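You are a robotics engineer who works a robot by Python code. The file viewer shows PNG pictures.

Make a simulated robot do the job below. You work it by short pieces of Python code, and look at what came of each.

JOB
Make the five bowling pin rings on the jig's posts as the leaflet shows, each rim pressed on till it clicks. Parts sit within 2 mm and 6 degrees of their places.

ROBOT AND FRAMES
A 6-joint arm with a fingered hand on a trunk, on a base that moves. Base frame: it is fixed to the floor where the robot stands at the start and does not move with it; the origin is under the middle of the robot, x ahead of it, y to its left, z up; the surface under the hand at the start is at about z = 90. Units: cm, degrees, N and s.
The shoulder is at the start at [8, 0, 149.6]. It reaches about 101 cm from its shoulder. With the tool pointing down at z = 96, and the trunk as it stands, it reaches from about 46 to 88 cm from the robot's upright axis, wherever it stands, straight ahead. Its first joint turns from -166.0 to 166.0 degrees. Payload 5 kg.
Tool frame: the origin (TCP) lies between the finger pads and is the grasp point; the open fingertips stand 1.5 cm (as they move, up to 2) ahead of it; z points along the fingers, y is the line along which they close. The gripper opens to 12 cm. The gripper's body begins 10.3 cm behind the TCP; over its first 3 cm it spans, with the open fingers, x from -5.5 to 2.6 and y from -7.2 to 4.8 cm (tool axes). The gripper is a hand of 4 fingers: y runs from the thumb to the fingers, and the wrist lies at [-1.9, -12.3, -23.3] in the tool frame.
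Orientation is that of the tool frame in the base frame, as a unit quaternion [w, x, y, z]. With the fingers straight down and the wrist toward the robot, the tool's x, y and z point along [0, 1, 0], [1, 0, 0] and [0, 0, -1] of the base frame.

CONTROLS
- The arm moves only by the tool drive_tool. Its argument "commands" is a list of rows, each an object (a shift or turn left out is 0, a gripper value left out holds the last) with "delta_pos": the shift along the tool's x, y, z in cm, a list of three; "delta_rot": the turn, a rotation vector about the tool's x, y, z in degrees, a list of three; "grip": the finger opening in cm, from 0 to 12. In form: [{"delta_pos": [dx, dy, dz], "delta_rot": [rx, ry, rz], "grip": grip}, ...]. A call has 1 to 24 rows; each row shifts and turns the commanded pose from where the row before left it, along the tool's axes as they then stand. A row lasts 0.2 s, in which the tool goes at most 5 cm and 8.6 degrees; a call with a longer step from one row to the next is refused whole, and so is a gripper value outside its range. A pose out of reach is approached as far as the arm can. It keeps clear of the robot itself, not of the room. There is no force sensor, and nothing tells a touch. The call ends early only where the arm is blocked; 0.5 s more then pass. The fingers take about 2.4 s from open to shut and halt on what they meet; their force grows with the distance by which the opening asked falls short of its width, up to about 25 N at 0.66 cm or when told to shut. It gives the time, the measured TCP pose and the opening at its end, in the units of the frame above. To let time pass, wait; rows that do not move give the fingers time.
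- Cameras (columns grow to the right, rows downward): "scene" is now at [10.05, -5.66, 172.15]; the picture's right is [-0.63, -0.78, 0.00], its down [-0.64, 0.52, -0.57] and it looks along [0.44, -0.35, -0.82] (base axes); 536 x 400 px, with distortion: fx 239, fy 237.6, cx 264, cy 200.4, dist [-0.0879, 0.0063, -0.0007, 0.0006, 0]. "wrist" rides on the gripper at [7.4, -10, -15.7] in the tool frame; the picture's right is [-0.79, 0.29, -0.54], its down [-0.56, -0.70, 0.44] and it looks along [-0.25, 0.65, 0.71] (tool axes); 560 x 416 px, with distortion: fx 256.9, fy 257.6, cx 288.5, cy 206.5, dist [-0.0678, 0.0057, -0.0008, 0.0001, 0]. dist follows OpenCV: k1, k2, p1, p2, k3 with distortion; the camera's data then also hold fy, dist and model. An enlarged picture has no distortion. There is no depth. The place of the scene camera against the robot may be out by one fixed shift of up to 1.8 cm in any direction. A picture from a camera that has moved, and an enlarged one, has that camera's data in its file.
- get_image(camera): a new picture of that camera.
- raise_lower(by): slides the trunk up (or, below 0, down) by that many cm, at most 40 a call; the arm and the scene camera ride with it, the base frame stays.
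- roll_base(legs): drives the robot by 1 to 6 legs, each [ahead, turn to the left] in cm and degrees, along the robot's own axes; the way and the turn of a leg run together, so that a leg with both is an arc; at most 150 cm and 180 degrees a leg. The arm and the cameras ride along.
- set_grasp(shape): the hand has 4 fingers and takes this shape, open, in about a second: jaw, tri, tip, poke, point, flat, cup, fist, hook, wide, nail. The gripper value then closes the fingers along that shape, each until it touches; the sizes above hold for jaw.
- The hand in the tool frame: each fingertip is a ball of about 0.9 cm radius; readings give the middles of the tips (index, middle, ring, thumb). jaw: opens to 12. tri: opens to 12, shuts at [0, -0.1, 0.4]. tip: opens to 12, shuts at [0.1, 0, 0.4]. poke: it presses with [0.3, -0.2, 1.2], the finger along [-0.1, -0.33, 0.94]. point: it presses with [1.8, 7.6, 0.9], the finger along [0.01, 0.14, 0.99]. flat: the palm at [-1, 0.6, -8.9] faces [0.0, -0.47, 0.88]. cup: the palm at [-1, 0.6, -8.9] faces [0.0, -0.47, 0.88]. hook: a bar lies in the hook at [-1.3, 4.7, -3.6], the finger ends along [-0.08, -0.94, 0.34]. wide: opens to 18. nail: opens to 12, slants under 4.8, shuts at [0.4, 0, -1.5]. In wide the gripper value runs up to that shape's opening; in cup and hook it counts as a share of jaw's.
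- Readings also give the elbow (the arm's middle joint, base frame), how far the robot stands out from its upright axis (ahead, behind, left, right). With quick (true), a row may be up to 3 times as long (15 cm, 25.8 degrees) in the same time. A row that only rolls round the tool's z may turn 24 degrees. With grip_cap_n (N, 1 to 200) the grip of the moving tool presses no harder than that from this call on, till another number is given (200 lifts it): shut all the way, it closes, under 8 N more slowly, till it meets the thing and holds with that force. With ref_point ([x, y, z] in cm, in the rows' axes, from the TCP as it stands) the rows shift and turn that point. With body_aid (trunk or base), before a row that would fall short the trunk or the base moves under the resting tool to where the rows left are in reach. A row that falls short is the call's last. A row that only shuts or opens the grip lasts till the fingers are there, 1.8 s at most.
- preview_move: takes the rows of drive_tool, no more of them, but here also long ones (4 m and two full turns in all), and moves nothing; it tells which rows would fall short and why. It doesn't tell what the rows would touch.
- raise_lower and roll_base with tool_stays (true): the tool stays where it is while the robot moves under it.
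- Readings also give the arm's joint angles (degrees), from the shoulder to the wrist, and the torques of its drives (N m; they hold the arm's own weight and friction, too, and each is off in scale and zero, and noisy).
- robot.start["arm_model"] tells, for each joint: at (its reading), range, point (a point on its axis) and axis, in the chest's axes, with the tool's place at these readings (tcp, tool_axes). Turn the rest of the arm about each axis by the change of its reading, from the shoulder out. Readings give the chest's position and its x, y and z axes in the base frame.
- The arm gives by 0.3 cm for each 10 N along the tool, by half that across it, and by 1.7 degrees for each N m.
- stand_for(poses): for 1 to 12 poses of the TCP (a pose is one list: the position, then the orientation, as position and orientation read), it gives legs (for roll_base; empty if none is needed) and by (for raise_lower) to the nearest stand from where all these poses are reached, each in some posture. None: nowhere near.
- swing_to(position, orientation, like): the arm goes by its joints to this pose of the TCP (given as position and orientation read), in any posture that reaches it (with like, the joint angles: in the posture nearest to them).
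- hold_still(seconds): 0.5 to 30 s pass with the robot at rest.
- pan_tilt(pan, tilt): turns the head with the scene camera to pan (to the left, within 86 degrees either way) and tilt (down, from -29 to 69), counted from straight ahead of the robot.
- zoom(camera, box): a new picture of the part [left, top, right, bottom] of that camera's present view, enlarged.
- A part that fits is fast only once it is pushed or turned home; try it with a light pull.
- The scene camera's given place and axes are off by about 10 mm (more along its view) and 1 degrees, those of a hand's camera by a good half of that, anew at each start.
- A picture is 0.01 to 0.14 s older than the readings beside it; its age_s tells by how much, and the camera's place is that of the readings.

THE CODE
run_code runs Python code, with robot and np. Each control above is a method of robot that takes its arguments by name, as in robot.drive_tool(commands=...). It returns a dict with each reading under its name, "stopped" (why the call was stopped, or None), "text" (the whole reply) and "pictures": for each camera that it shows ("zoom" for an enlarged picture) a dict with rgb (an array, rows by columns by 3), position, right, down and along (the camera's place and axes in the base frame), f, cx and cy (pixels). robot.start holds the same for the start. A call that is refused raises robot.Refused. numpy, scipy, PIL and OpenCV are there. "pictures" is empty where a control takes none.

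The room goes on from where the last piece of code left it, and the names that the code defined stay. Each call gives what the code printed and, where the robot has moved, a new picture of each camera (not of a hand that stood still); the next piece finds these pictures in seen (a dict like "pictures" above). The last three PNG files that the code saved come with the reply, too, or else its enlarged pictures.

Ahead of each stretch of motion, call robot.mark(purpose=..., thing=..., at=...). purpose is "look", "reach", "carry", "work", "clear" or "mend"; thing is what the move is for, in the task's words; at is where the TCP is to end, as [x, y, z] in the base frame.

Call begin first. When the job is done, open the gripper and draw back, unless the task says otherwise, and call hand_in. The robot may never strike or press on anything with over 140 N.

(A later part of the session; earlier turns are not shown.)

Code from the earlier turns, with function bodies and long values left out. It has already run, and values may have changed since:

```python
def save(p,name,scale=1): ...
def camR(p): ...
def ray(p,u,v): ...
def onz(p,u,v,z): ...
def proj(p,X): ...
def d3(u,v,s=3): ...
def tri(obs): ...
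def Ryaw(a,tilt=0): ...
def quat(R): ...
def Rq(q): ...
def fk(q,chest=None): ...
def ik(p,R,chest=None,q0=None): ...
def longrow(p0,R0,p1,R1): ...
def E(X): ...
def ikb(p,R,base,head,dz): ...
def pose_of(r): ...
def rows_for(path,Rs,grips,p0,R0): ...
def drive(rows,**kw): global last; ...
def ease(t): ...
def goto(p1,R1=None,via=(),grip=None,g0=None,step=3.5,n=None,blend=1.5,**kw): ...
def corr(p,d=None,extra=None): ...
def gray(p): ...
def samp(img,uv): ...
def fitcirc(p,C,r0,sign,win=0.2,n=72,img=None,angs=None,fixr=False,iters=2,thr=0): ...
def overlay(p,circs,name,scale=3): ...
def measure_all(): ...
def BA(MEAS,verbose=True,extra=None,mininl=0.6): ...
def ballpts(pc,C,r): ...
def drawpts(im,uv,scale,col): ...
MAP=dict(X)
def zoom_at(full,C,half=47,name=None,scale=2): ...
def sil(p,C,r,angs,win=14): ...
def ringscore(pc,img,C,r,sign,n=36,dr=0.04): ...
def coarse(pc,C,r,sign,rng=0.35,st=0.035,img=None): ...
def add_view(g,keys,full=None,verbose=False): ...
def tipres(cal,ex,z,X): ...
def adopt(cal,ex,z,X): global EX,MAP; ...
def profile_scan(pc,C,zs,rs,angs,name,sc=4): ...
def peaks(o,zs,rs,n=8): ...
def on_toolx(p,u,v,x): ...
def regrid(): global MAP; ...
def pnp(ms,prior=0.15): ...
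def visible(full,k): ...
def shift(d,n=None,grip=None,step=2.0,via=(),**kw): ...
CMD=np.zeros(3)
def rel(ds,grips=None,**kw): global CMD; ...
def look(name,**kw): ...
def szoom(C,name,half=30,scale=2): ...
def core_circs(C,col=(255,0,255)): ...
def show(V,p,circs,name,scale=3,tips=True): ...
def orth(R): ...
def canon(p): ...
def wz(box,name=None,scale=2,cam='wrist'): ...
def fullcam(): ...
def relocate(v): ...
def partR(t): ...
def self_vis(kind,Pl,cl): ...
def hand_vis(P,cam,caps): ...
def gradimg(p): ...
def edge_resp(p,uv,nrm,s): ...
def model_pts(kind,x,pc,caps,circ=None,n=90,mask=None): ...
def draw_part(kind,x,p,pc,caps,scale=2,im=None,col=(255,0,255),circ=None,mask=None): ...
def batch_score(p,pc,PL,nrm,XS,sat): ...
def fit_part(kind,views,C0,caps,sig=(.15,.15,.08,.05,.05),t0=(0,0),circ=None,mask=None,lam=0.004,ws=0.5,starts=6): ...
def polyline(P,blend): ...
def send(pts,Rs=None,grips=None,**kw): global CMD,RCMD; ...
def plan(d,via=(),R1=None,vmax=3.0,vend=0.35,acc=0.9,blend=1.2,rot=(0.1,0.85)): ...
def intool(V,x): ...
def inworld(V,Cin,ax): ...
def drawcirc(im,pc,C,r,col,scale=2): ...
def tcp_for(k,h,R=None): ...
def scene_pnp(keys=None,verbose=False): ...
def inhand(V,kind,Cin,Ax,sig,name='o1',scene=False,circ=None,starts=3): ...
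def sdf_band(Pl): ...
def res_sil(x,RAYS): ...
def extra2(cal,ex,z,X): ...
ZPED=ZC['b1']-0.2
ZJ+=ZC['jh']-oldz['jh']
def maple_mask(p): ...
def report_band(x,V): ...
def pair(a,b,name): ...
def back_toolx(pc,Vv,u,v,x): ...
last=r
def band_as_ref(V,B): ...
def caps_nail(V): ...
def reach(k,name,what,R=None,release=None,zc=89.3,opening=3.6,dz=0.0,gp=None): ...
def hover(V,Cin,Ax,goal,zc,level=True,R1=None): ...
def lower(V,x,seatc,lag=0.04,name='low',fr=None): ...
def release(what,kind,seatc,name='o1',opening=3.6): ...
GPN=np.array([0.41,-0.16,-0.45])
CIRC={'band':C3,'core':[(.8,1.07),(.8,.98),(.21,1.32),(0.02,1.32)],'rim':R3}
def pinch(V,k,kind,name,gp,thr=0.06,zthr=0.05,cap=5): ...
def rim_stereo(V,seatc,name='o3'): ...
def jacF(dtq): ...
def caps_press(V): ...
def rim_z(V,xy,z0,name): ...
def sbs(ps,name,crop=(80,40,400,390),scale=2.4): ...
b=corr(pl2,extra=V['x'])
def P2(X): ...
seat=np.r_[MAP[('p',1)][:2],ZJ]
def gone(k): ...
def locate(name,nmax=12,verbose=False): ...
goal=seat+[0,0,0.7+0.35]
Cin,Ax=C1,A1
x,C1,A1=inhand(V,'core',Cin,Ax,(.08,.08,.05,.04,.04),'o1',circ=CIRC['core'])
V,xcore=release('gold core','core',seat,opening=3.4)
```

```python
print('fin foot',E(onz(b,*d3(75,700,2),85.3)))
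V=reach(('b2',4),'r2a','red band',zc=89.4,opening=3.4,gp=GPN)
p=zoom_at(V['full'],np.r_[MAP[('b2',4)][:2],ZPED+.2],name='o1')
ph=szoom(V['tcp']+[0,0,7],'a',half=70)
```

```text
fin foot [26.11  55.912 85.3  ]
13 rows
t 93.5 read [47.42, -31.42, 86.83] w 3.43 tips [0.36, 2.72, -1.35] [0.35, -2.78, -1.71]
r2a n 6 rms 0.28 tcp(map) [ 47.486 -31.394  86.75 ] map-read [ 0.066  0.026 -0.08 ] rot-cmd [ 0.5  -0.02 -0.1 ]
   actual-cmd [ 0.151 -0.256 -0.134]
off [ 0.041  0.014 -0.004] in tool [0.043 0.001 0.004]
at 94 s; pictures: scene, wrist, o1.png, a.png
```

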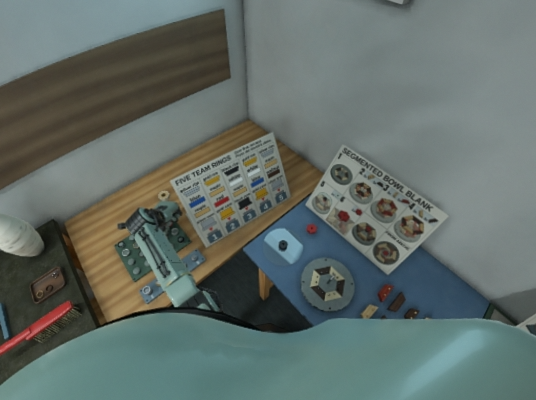

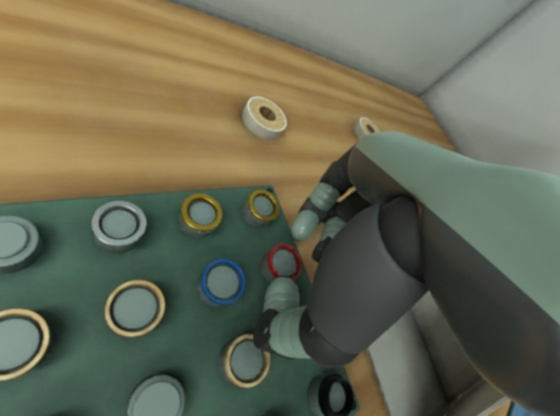

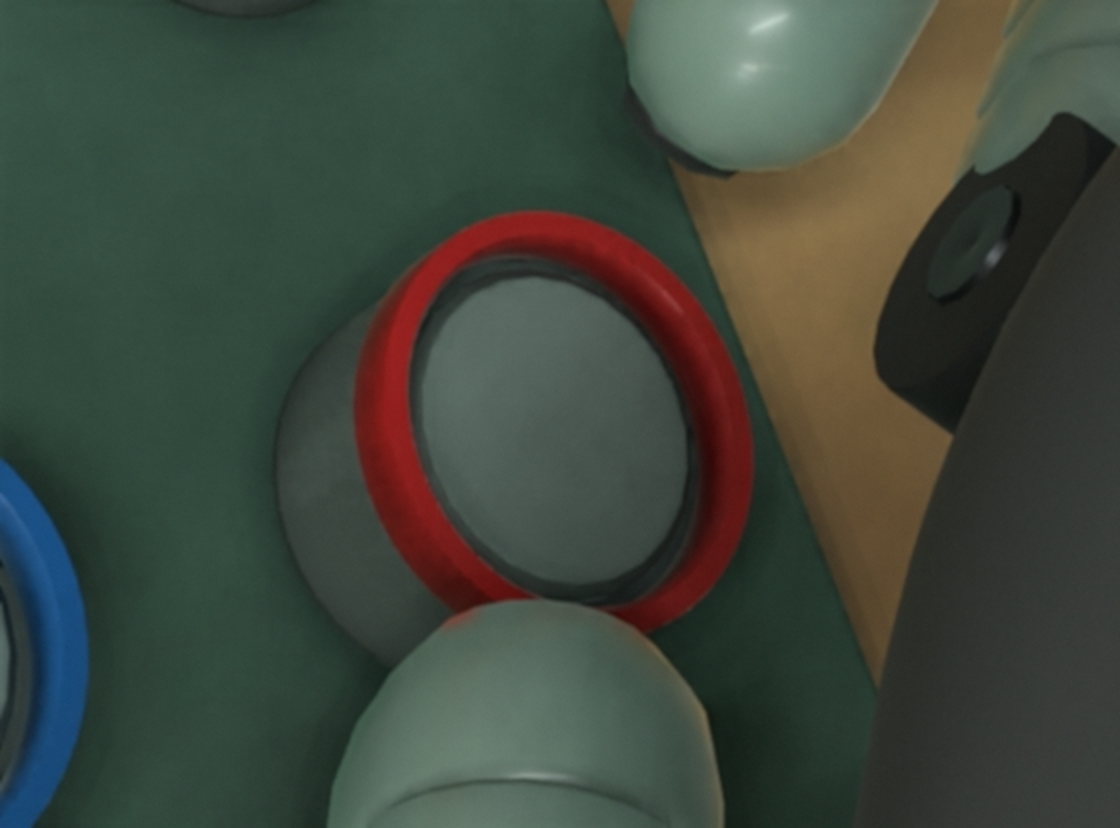

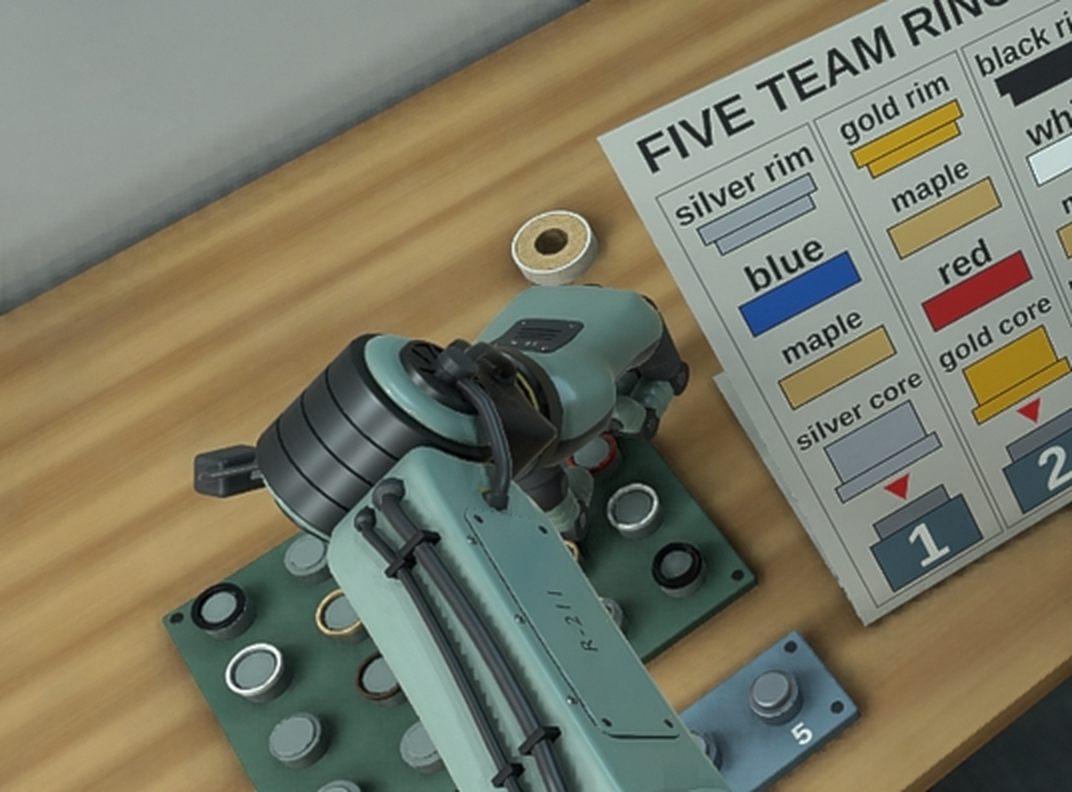

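```python
fs,xs=scene_pnp(); pch=corr(ph,extra=xs)
for uv in [(655,300),(664,315),(688,375),(684,392)]:
    print(uv,[ (E(onz(pch,*d3(*uv,2),z))-E(np.r_[MAP[('b2',4)][:2],ZPED])).round(2) for z in (91,95,99)])
V,Cin,Ax=pinch(V,('b2',4),'band','r2b',GPN)
```

```text
scene n 8 rms 1.62
(655, 300) [array([7.41, 3.85, 3.8 ]), array([6.92, 0.67, 7.8 ]), array([ 6.42, -2.51, 11.8 ])]
(664, 315) [array([7.28, 2.61, 3.8 ]), array([ 6.78, -0.5 ,  7.8 ]), array([ 6.29, -3.62, 11.8 ])]
(688, 375) [array([ 6.24, -1.76,  3.8 ]), array([ 5.81, -4.66,  7.8 ]), array([ 5.37, -7.55, 11.8 ])]
(684, 392) [array([ 5.52, -2.57,  3.8 ]), array([ 5.12, -5.43,  7.8 ]), array([ 4.71, -8.29, 11.8 ])]
t 95.2 read [47.42, -31.4, 86.84] w 1.77 tips [0.43, 1.67, -1.34] [0.28, -2.17, -1.6]
r2b n 7 rms 0.65 tcp(map) [ 47.499 -31.4    86.749] map-read [ 0.079 -0.    -0.091] rot-cmd [ 0.38 -0.17 -0.04]
   actual-cmd [ 0.164 -0.262 -0.136]
nominal in tool [ 0.359 -0.175 -0.453]
band at [ 47.822 -31.048  87.171] tilt [ 0.2 -0. ] in tool [ 0.43  -0.216 -0.419] {'score': 0.728, 'first': 0.725, 'alt': [], 'n': [150]}
free fit: moved on peg [ 0.051  0.063 -0.034]
level fit [ 0.054  0.09  -0.   ] in tool [ 0.441 -0.24  -0.452] {'score': 0.728, 'first': 0.727, 'alt': [], 'n': [151]}
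at 95 s; pictures: scene, wrist, o1.png
```

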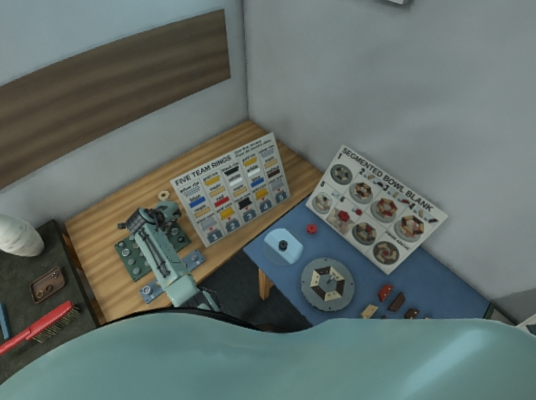

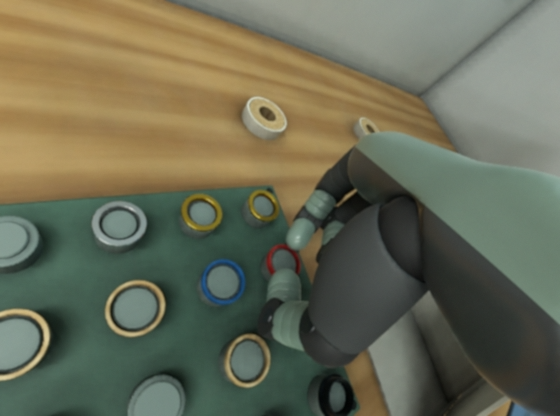

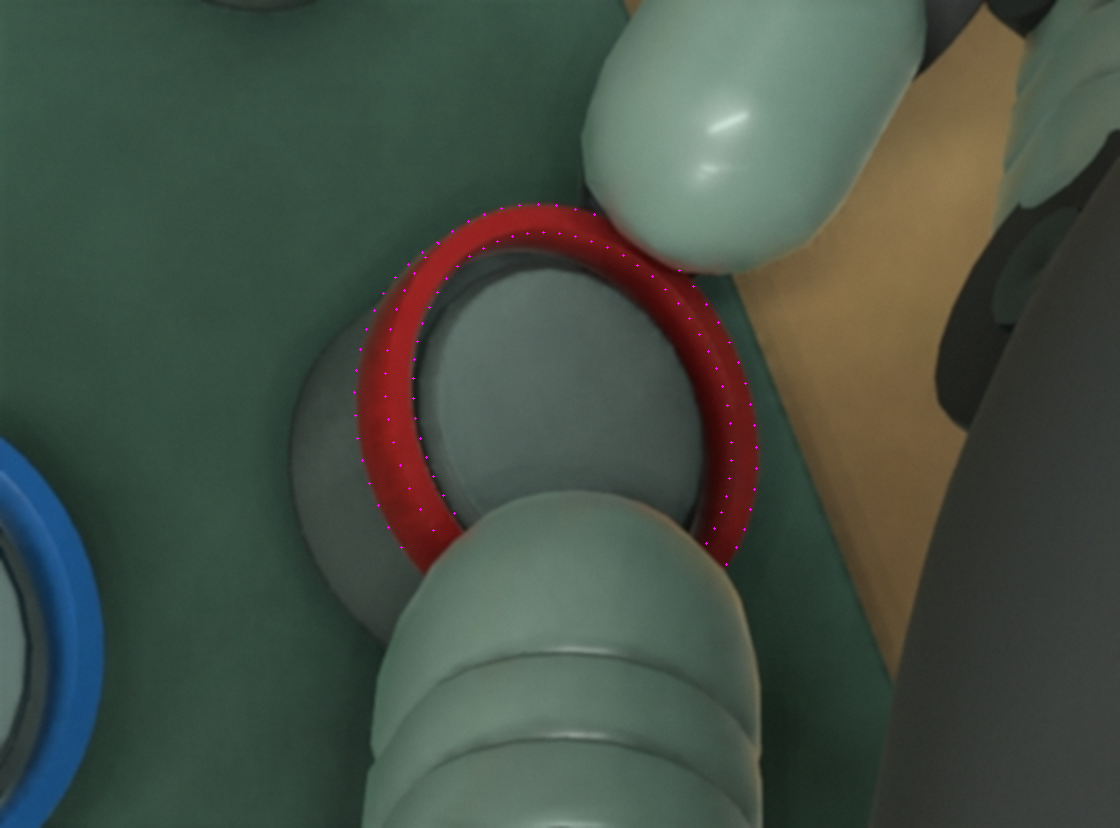

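```python
goal=np.r_[xcore[:2]*0.5+seat[:2]*0.5,ZJ+0.8+0.35]
robot.mark(purpose='carry',thing='red band to post 2',at=[float(v) for v in seat+[0,0,.2]-V['R']@Cin])
gone(('b2',4))
hover(V,Cin,Ax,goal,89.5,level=False)
V=look('r2c'); x,C1,A1=inhand(V,'band',Cin,Ax,(.08,.08,.02,.04,.04),'o1',circ=CIRC['band']); print('off seat',x[:3]-seat)
```

```text
13 rows [-11.439  20.576   1.501]
t 98.3 read [35.98, -10.74, 88.42] w 1.76 tips [0.43, 1.67, -1.34] [0.28, -2.17, -1.6]
r2c n 9 rms 0.49 tcp(map) [ 36.025 -10.781  88.292] map-read [ 0.045 -0.041 -0.128] rot-cmd [ 0.3  -0.04 -0.08]
   actual-cmd [ 0.129 -0.219 -0.094]
band at [ 36.354 -10.373  88.743] tilt [-1.6  1. ] in tool [ 0.455 -0.266 -0.449] {'score': 0.705, 'first': 0.705, 'alt': [], 'n': [152]}
off seat [-0.001 -0.013  1.141]
at 98 s; pictures: scene, wrist, o1.png
```

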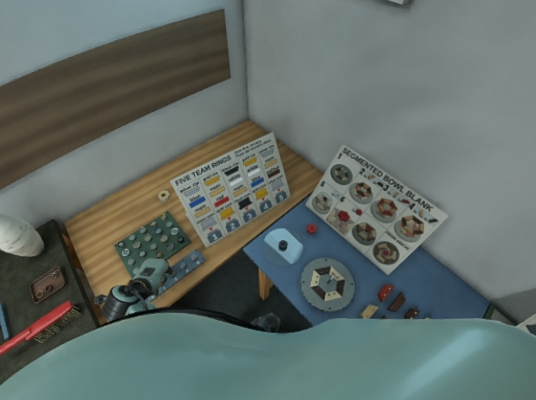

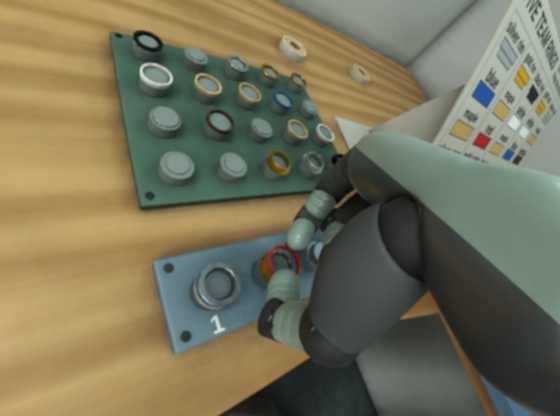

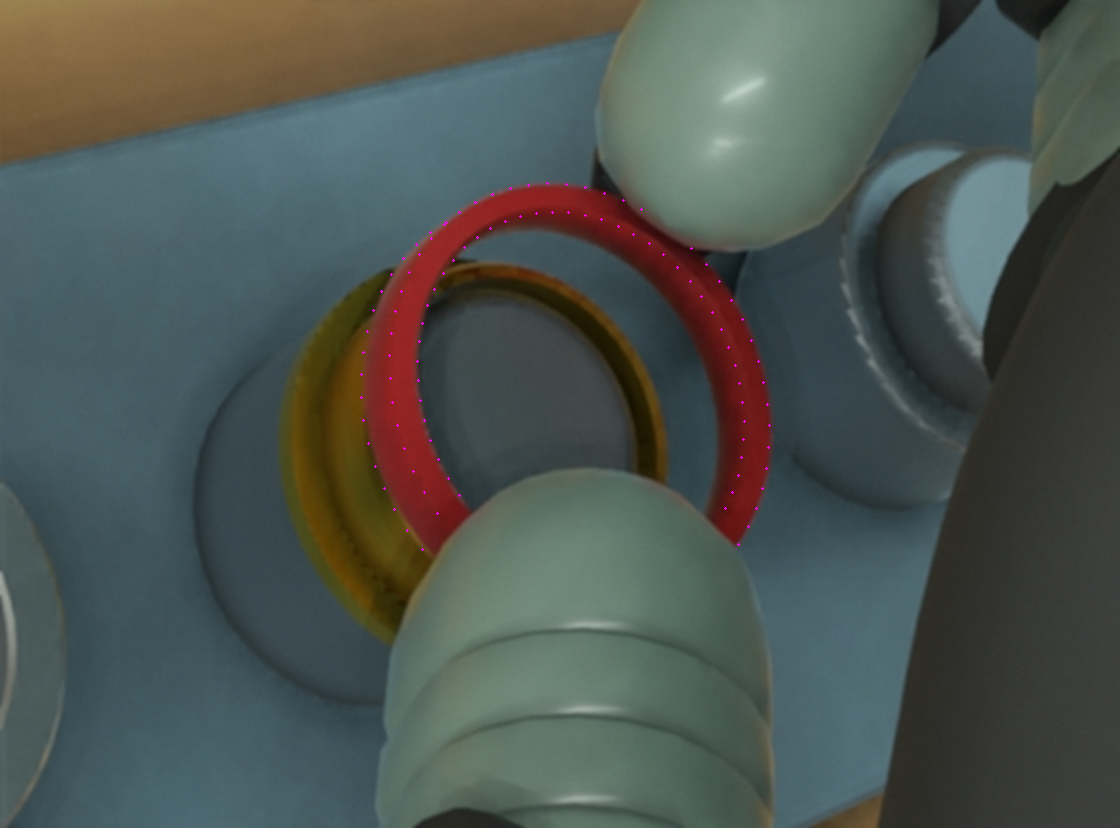

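```python
Cin,Ax=C1,A1; sb=np.r_[goal[:2],ZJ+0.2]
V=lower(V,x,sb,lag=0.02,name='r2d'); x,C1,A1=inhand(V,'band',Cin,Ax,(.08,.08,.05,.04,.04),'o1',circ=CIRC['band']); print('off seat',x[:3]-sb)
```

```text
lateral [0.036 0.009 0.   ] down 0.9611496274470039
t 99.5 read [36.07, -10.76, 87.3] w 1.76 tips [0.43, 1.67, -1.34] [0.28, -2.17, -1.6]
r2d n 9 rms 0.46 tcp(map) [ 36.018 -10.798  87.393] map-read [-0.052 -0.038  0.093] rot-cmd [ 0.32 -0.05 -0.1 ]
   actual-cmd [ 0.086 -0.245 -0.032]
band at [ 36.361 -10.436  87.836] tilt [-1.3  1.7] in tool [ 0.45  -0.218 -0.441] {'score': 0.759, 'first': 0.758, 'alt': [], 'n': [151]}
off seat [ 0.01  -0.072  0.034]
at 99 s; pictures: scene, wrist, o1.png
```

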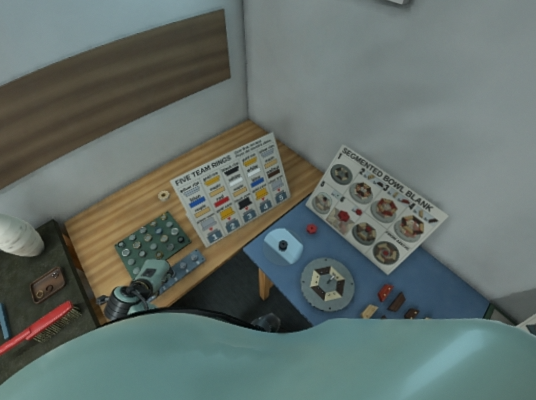

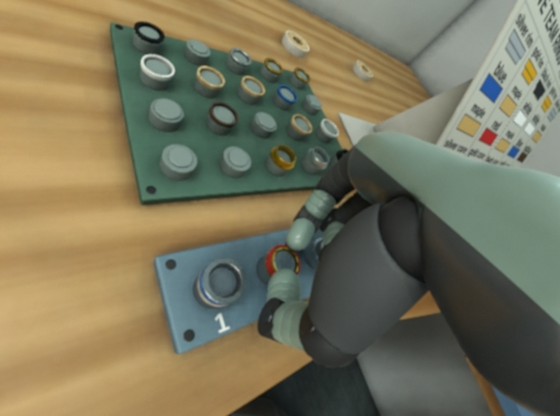

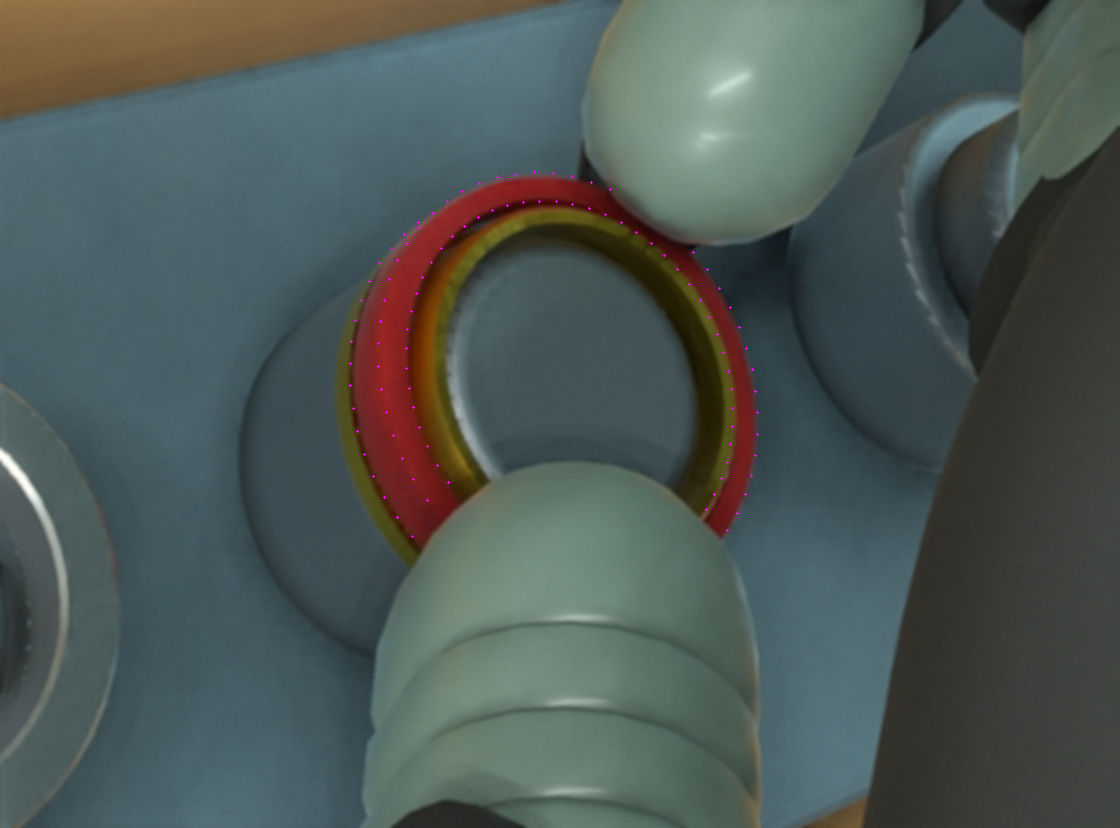

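```python
V,xb1=release('red band','band',np.r_[seat[:2],ZJ+0.2],name='a',opening=3.4)
assert abs(xb1[2]-ZJ-.2)<0.08 and np.linalg.norm(xb1[3:])<0.06
V=reach(('b2',1),'m2a','maple band',zc=89.4,opening=3.4,gp=GPN)
p=zoom_at(V['full'],np.r_[MAP[('b2',1)][:2],ZPED+.2],name='o1')
```

```text
t 100.7 read [36.06, -10.76, 87.28] w 3.35 tips [0.3, 2.6, -1.57] [0.31, -2.7, -1.54]
rel n 9 rms 0.47 tcp(map) [ 36.008 -10.798  87.373] map-read [-0.052 -0.038  0.093] rot-cmd [ 0.34 -0.05 -0.1 ]
   actual-cmd [ 0.076 -0.245 -0.052]
red band off seat [ 0.013 -0.02   0.048] [1.  0.7] {'score': 0.768, 'first': 0.768, 'alt': [], 'n': [184]}
11 rows
t 103.4 read [53.25, -18.12, 86.8] w 3.41 tips [0.3, 2.6, -1.57] [0.31, -2.7, -1.54]
m2a n 6 rms 0.23 tcp(map) [ 53.289 -18.118  86.798] map-read [ 0.039  0.002 -0.002] rot-cmd [ 0.36 -0.09 -0.12]
   actual-cmd [ 0.155 -0.158 -0.087]
off [0.045 0.112 0.043] in tool [ 0.082 -0.089 -0.043]
at 103 s; pictures: scene, wrist, a.png, o1.png
```

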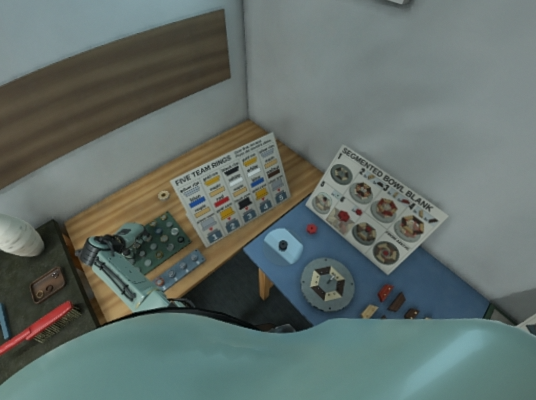

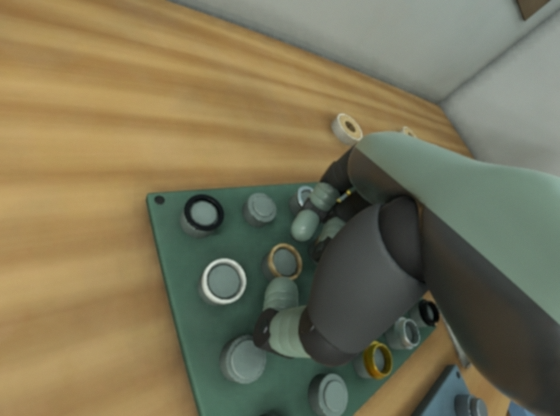

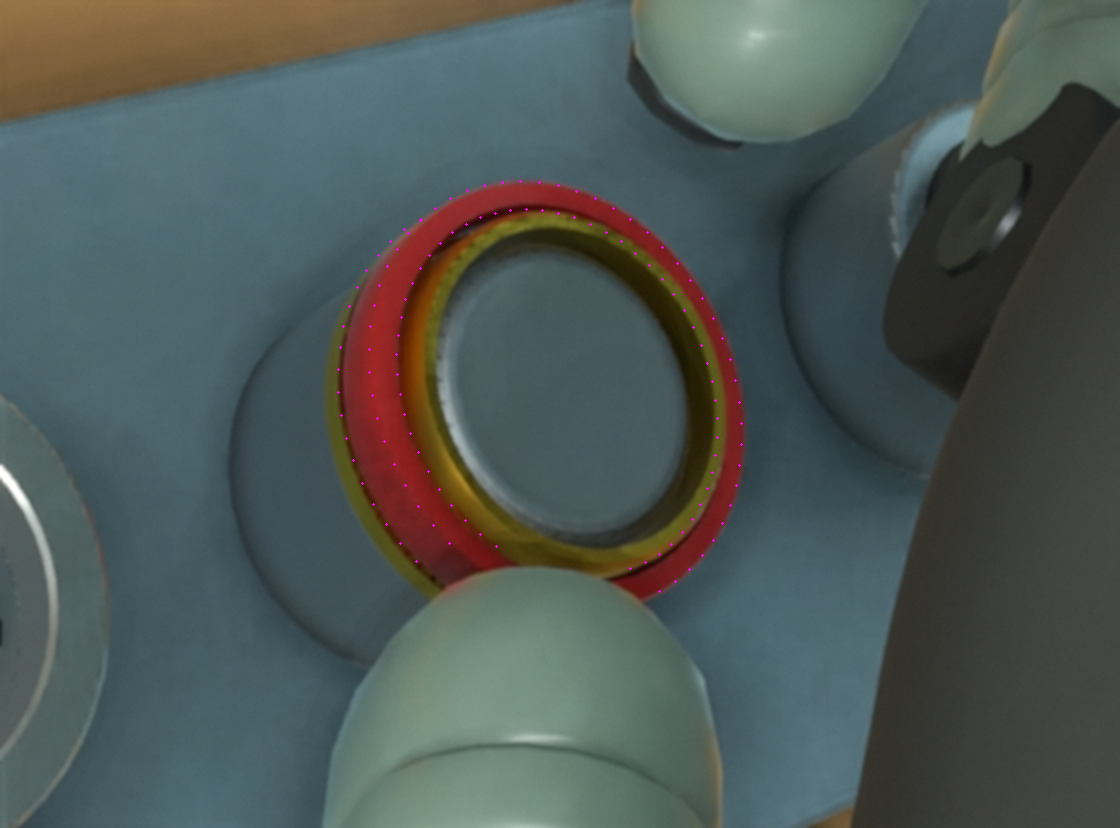

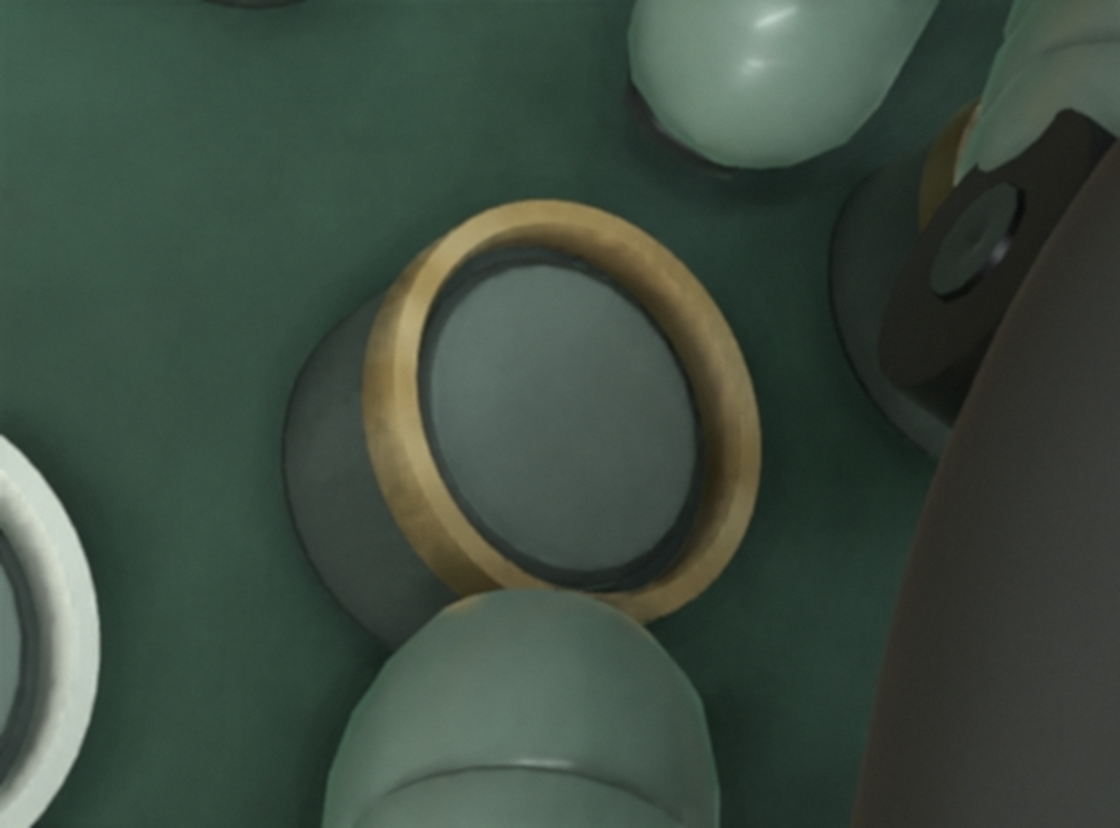

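```python
def pick_carry(k,kind,what,post,gp,goal,zseat,nm,zc=89.6):
    global V,Cin,Ax,x,C1,A1
    V,Cin,Ax=pinch(V,k,kind,nm+'b',gp); V['im'].save('a.png')
    w=last['width']; fr=V['free']
    ok=(1.2<w<2.05) and np.degrees(np.linalg.norm(fr[3:]))<4.5 and abs(Cin[2]-gp[2])<0.11 and abs(fr[2]-ZPED)<0.09
    if not ok: print('NOT OK - stop'); return
    robot.mark(purpose='carry',thing='%s to post %d'%(what,post),at=[float(v) for v in np.r_[goal[:2],zseat]-V['R']@Cin])
    gone(k); hover(V,Cin,Ax,goal,zc,level=False)
    V=look(nm+'c'); x,C1,A1=inhand(V,kind,Cin,Ax,(.08,.08,.02,.04,.04),'o1',circ=CIRC[kind]); print('off goal',x[:3]-goal)
goal=np.r_[xcore[:2]*0.5+seat[:2]*0.5,ZJ+0.8+0.35]
pick_carry(('b2',1),'band','maple band',2,GPN,goal,ZJ+.6,'m2')
```

```text
correct [-0.045 -0.109 -0.046]
t 105.2 read [53.11, -18.16, 86.81] w 1.83 tips [0.48, 1.71, -1.38] [0.29, -2.09, -1.73]
m2b n 6 rms 0.34 tcp(map) [ 53.164 -18.254  86.796] map-read [ 0.054 -0.094 -0.014] rot-cmd [ 0.32 -0.11 -0.12]
   actual-cmd [ 0.075 -0.185 -0.043]
nominal in tool [ 0.494 -0.157 -0.406]
band at [ 53.681 -17.933  87.182] tilt [-0.7 -0.2] in tool [ 0.599 -0.118 -0.384] {'score': 0.754, 'first': 0.755, 'alt': [], 'n': [151]}
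free fit: moved on peg [ 0.112  0.001 -0.022]
level fit [0.114 0.018 0.   ] in tool [ 0.608 -0.133 -0.406] {'score': 0.753, 'first': 0.752, 'alt': [], 'n': [151]}
11 rows [-17.388   7.548   1.593]
t 107.8 read [35.73, -10.69, 88.37] w 1.79 tips [0.48, 1.71, -1.38] [0.28, -2.1, -1.58]
m2c n 10 rms 0.42 tcp(map) [ 35.792 -10.733  88.383] map-read [ 0.062 -0.043  0.013] rot-cmd [ 0.29 -0.05 -0.07]
   actual-cmd [ 0.091 -0.211 -0.049]
band at [ 36.295 -10.346  88.787] tilt [-1.7 -0.7] in tool [ 0.609 -0.183 -0.401] {'score': 0.73, 'first': 0.725, 'alt': [], 'n': [154]}
off goal [-0.056  0.017  0.035]
at 108 s; pictures: scene, wrist, a.png, o1.png
```

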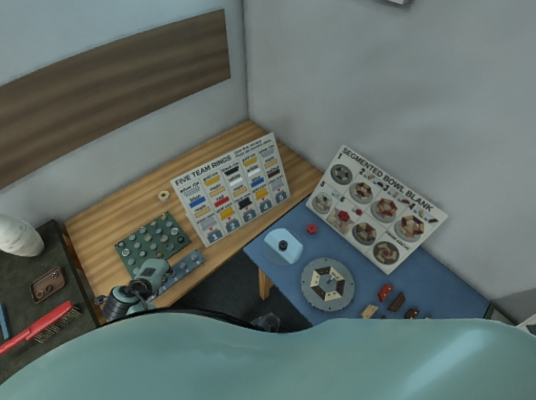

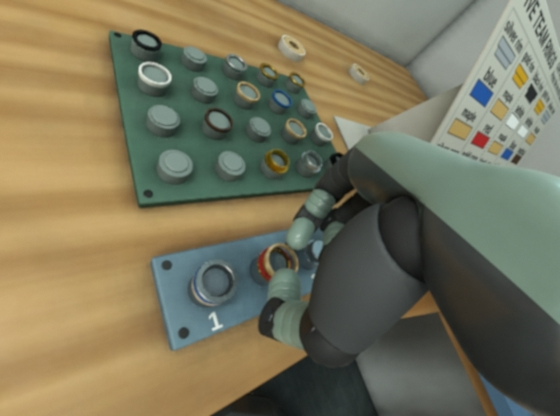

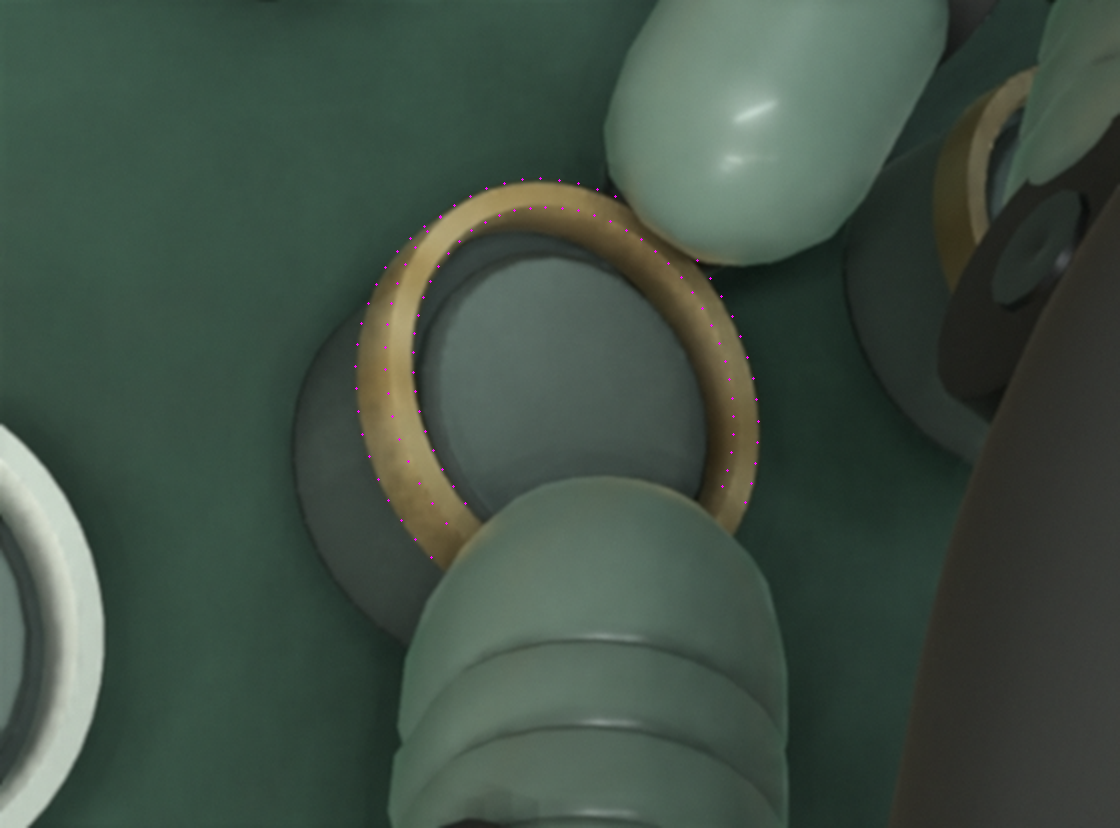

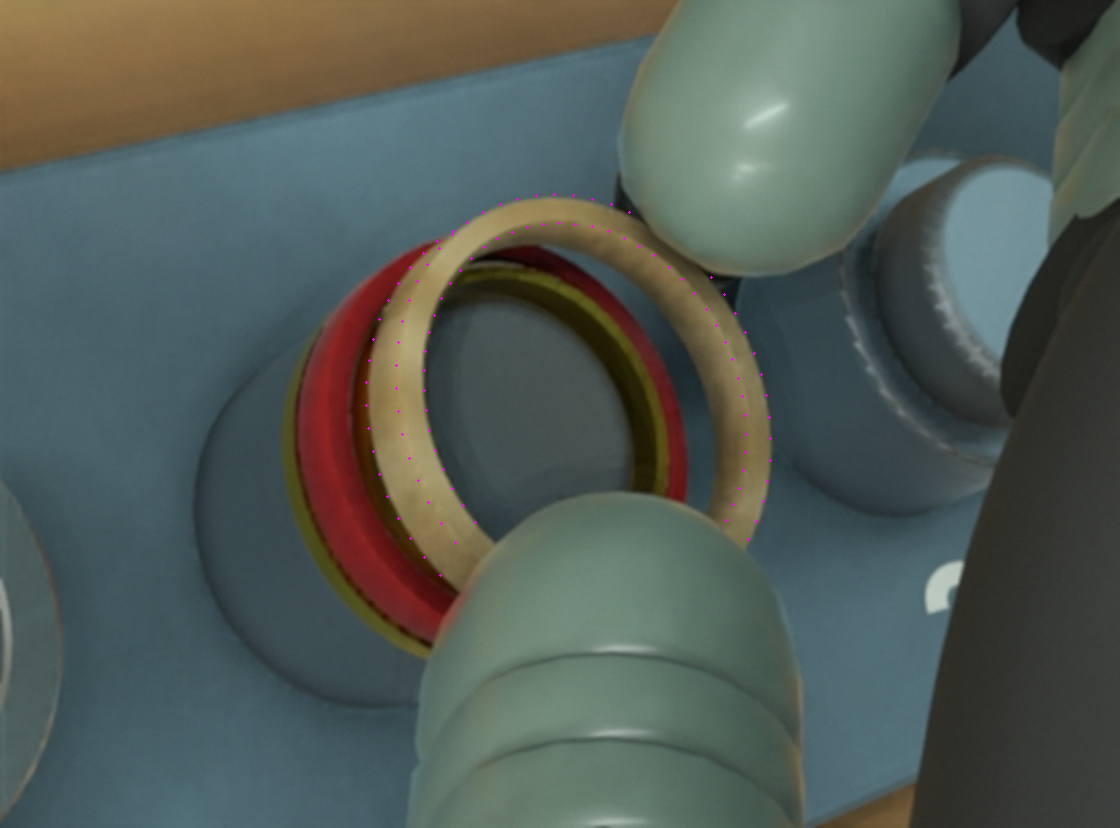

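```python
Cin,Ax=C1,A1; sb=np.r_[goal[:2],ZJ+0.6]
V=lower(V,x,sb,lag=0.0,name='m2d'); x,C1,A1=inhand(V,'band',Cin,Ax,(.08,.08,.05,.04,.04),'o1',circ=CIRC['band']); print('off seat',x[:3]-sb)
```

```text
lateral [ 0.096 -0.017  0.   ] down 0.5853225298202318
t 108.7 read [36.04, -10.66, 87.87] w 1.79 tips [0.48, 1.71, -1.38] [0.28, -2.1, -1.58]
m2d n 10 rms 0.38 tcp(map) [ 35.928 -10.798  87.8  ] map-read [-0.112 -0.138 -0.07 ] rot-cmd [ 0.35 -0.06 -0.12]
   actual-cmd [ 0.131 -0.259 -0.048]
band at [ 36.423 -10.424  88.198] tilt [-2.1 -0.6] in tool [ 0.597 -0.175 -0.395] {'score': 0.74, 'first': 0.74, 'alt': [], 'n': [154]}
off seat [ 0.072 -0.061 -0.004]
at 109 s; pictures: scene, wrist, o1.png
```

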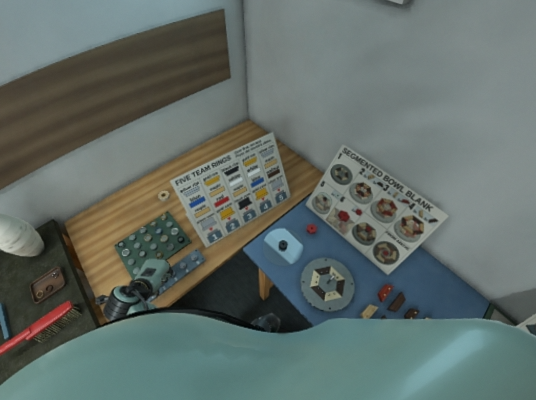

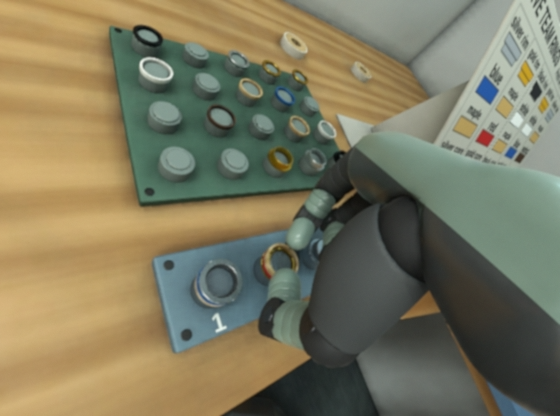

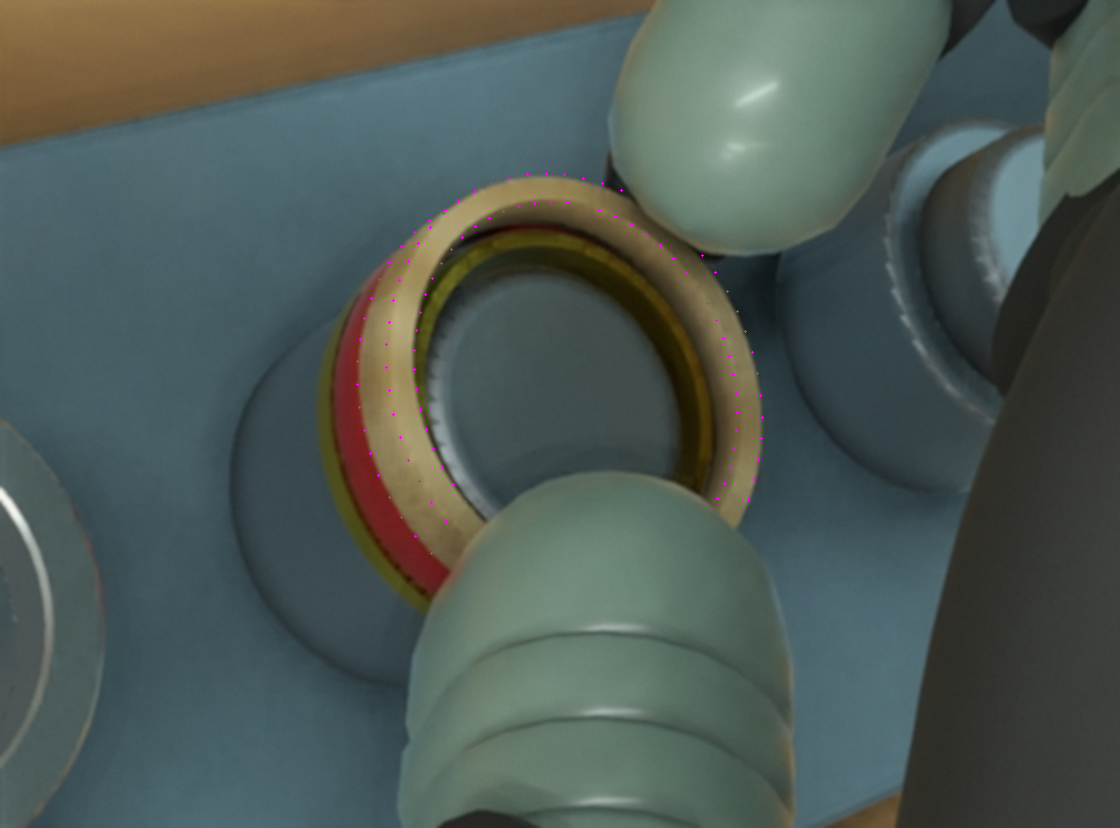

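```python
send([CMD+[-0.05,0.045,0]]*2)
V,xb2=release('maple band','band',np.r_[seat[:2],ZJ+0.6],name='o1',opening=3.4)
```

```text
t 109.3 read [35.94, -10.74, 87.88] w 1.79 tips [0.48, 1.71, -1.38] [0.28, -2.1, -1.58]
t 110.7 read [35.94, -10.74, 87.88] w 3.38 tips [0.21, 2.62, -1.47] [0.28, -2.7, -1.74]
rel n 10 rms 0.35 tcp(map) [ 35.89  -10.701  87.793] map-read [-0.05   0.039 -0.087] rot-cmd [ 0.35 -0.07 -0.1 ]
   actual-cmd [ 0.143 -0.207 -0.054]
maple band off seat [-0.008  0.04  -0.046] [-0.1  0.2] {'score': 0.769, 'first': 0.77, 'alt': [], 'n': [184]}
at 111 s; pictures: scene, wrist, o1.png
```

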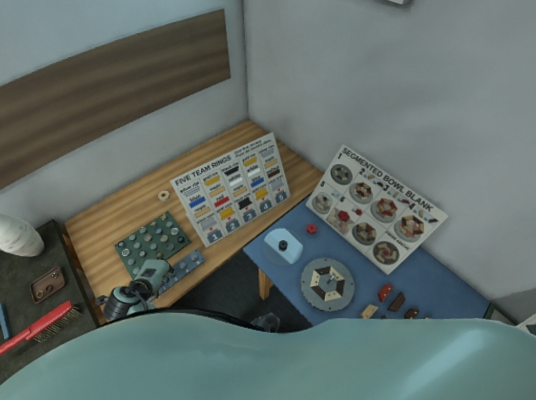

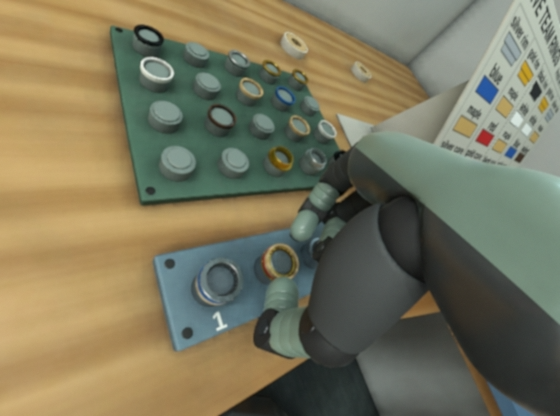

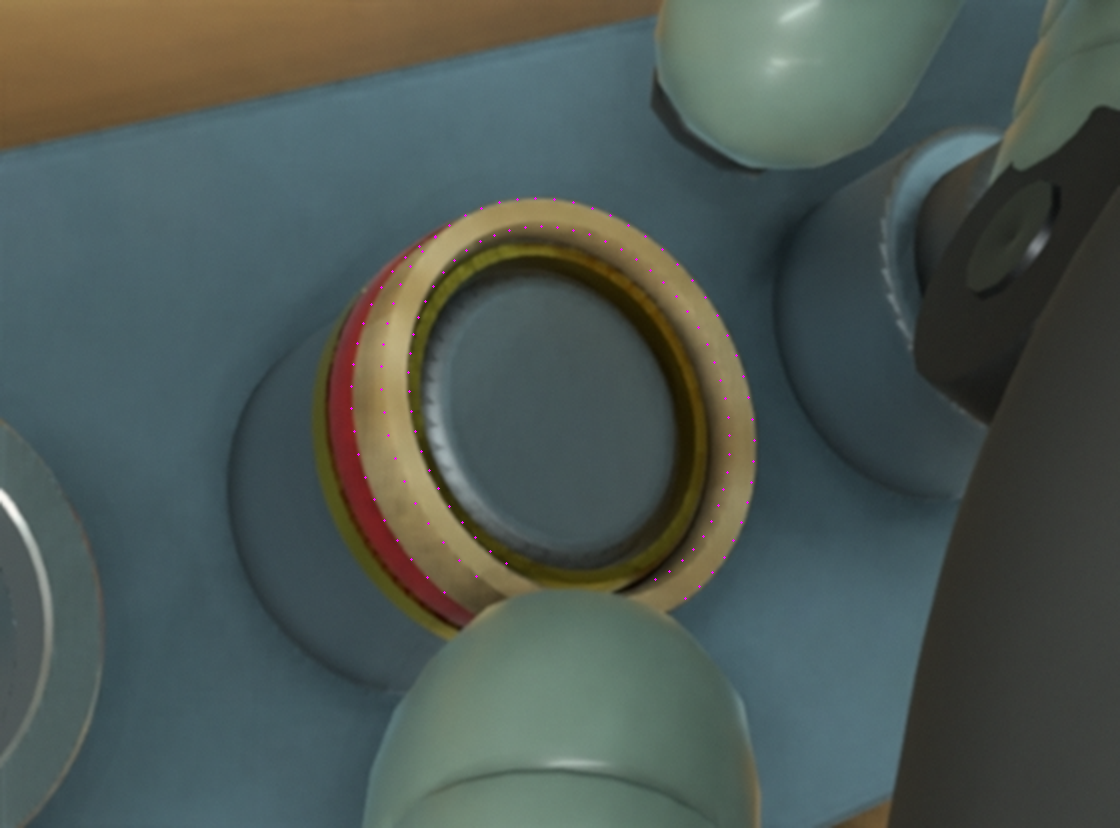

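```python
GPR=np.array([0.41,-0.17,-0.34])
def onseat(V,xf,z):
    o=corr(V['full'],extra=V['x'])['position']; return xf[:3]+(o-xf[:3])*(z-xf[2])/(o[2]-xf[2])
bc=onseat(V,xb2,ZJ+.6); print(bc-seat)
V=reach(('r',3),'g2a','gold rim',zc=89.6,opening=3.4,gp=GPR)
p=zoom_at(V['full'],np.r_[MAP[('r',3)][:2],ZPED+.2],name='o1')
```

```text
[-0.     0.072  0.6  ]
13 rows
t 113.8 read [53.66, -28.8, 86.75] w 3.39 tips [0.21, 2.62, -1.47] [0.28, -2.7, -1.74]
g2a n 4 rms 0.14 tcp(map) [ 53.606 -28.87   86.837] map-read [-0.054 -0.07   0.087] rot-cmd [ 0.28 -0.   -0.17]
   actual-cmd [ 0.119 -0.259 -0.158]
off [ 0.009  0.011 -0.028] in tool [ 0.013 -0.007  0.028]
at 114 s; pictures: scene, wrist, o1.png
```

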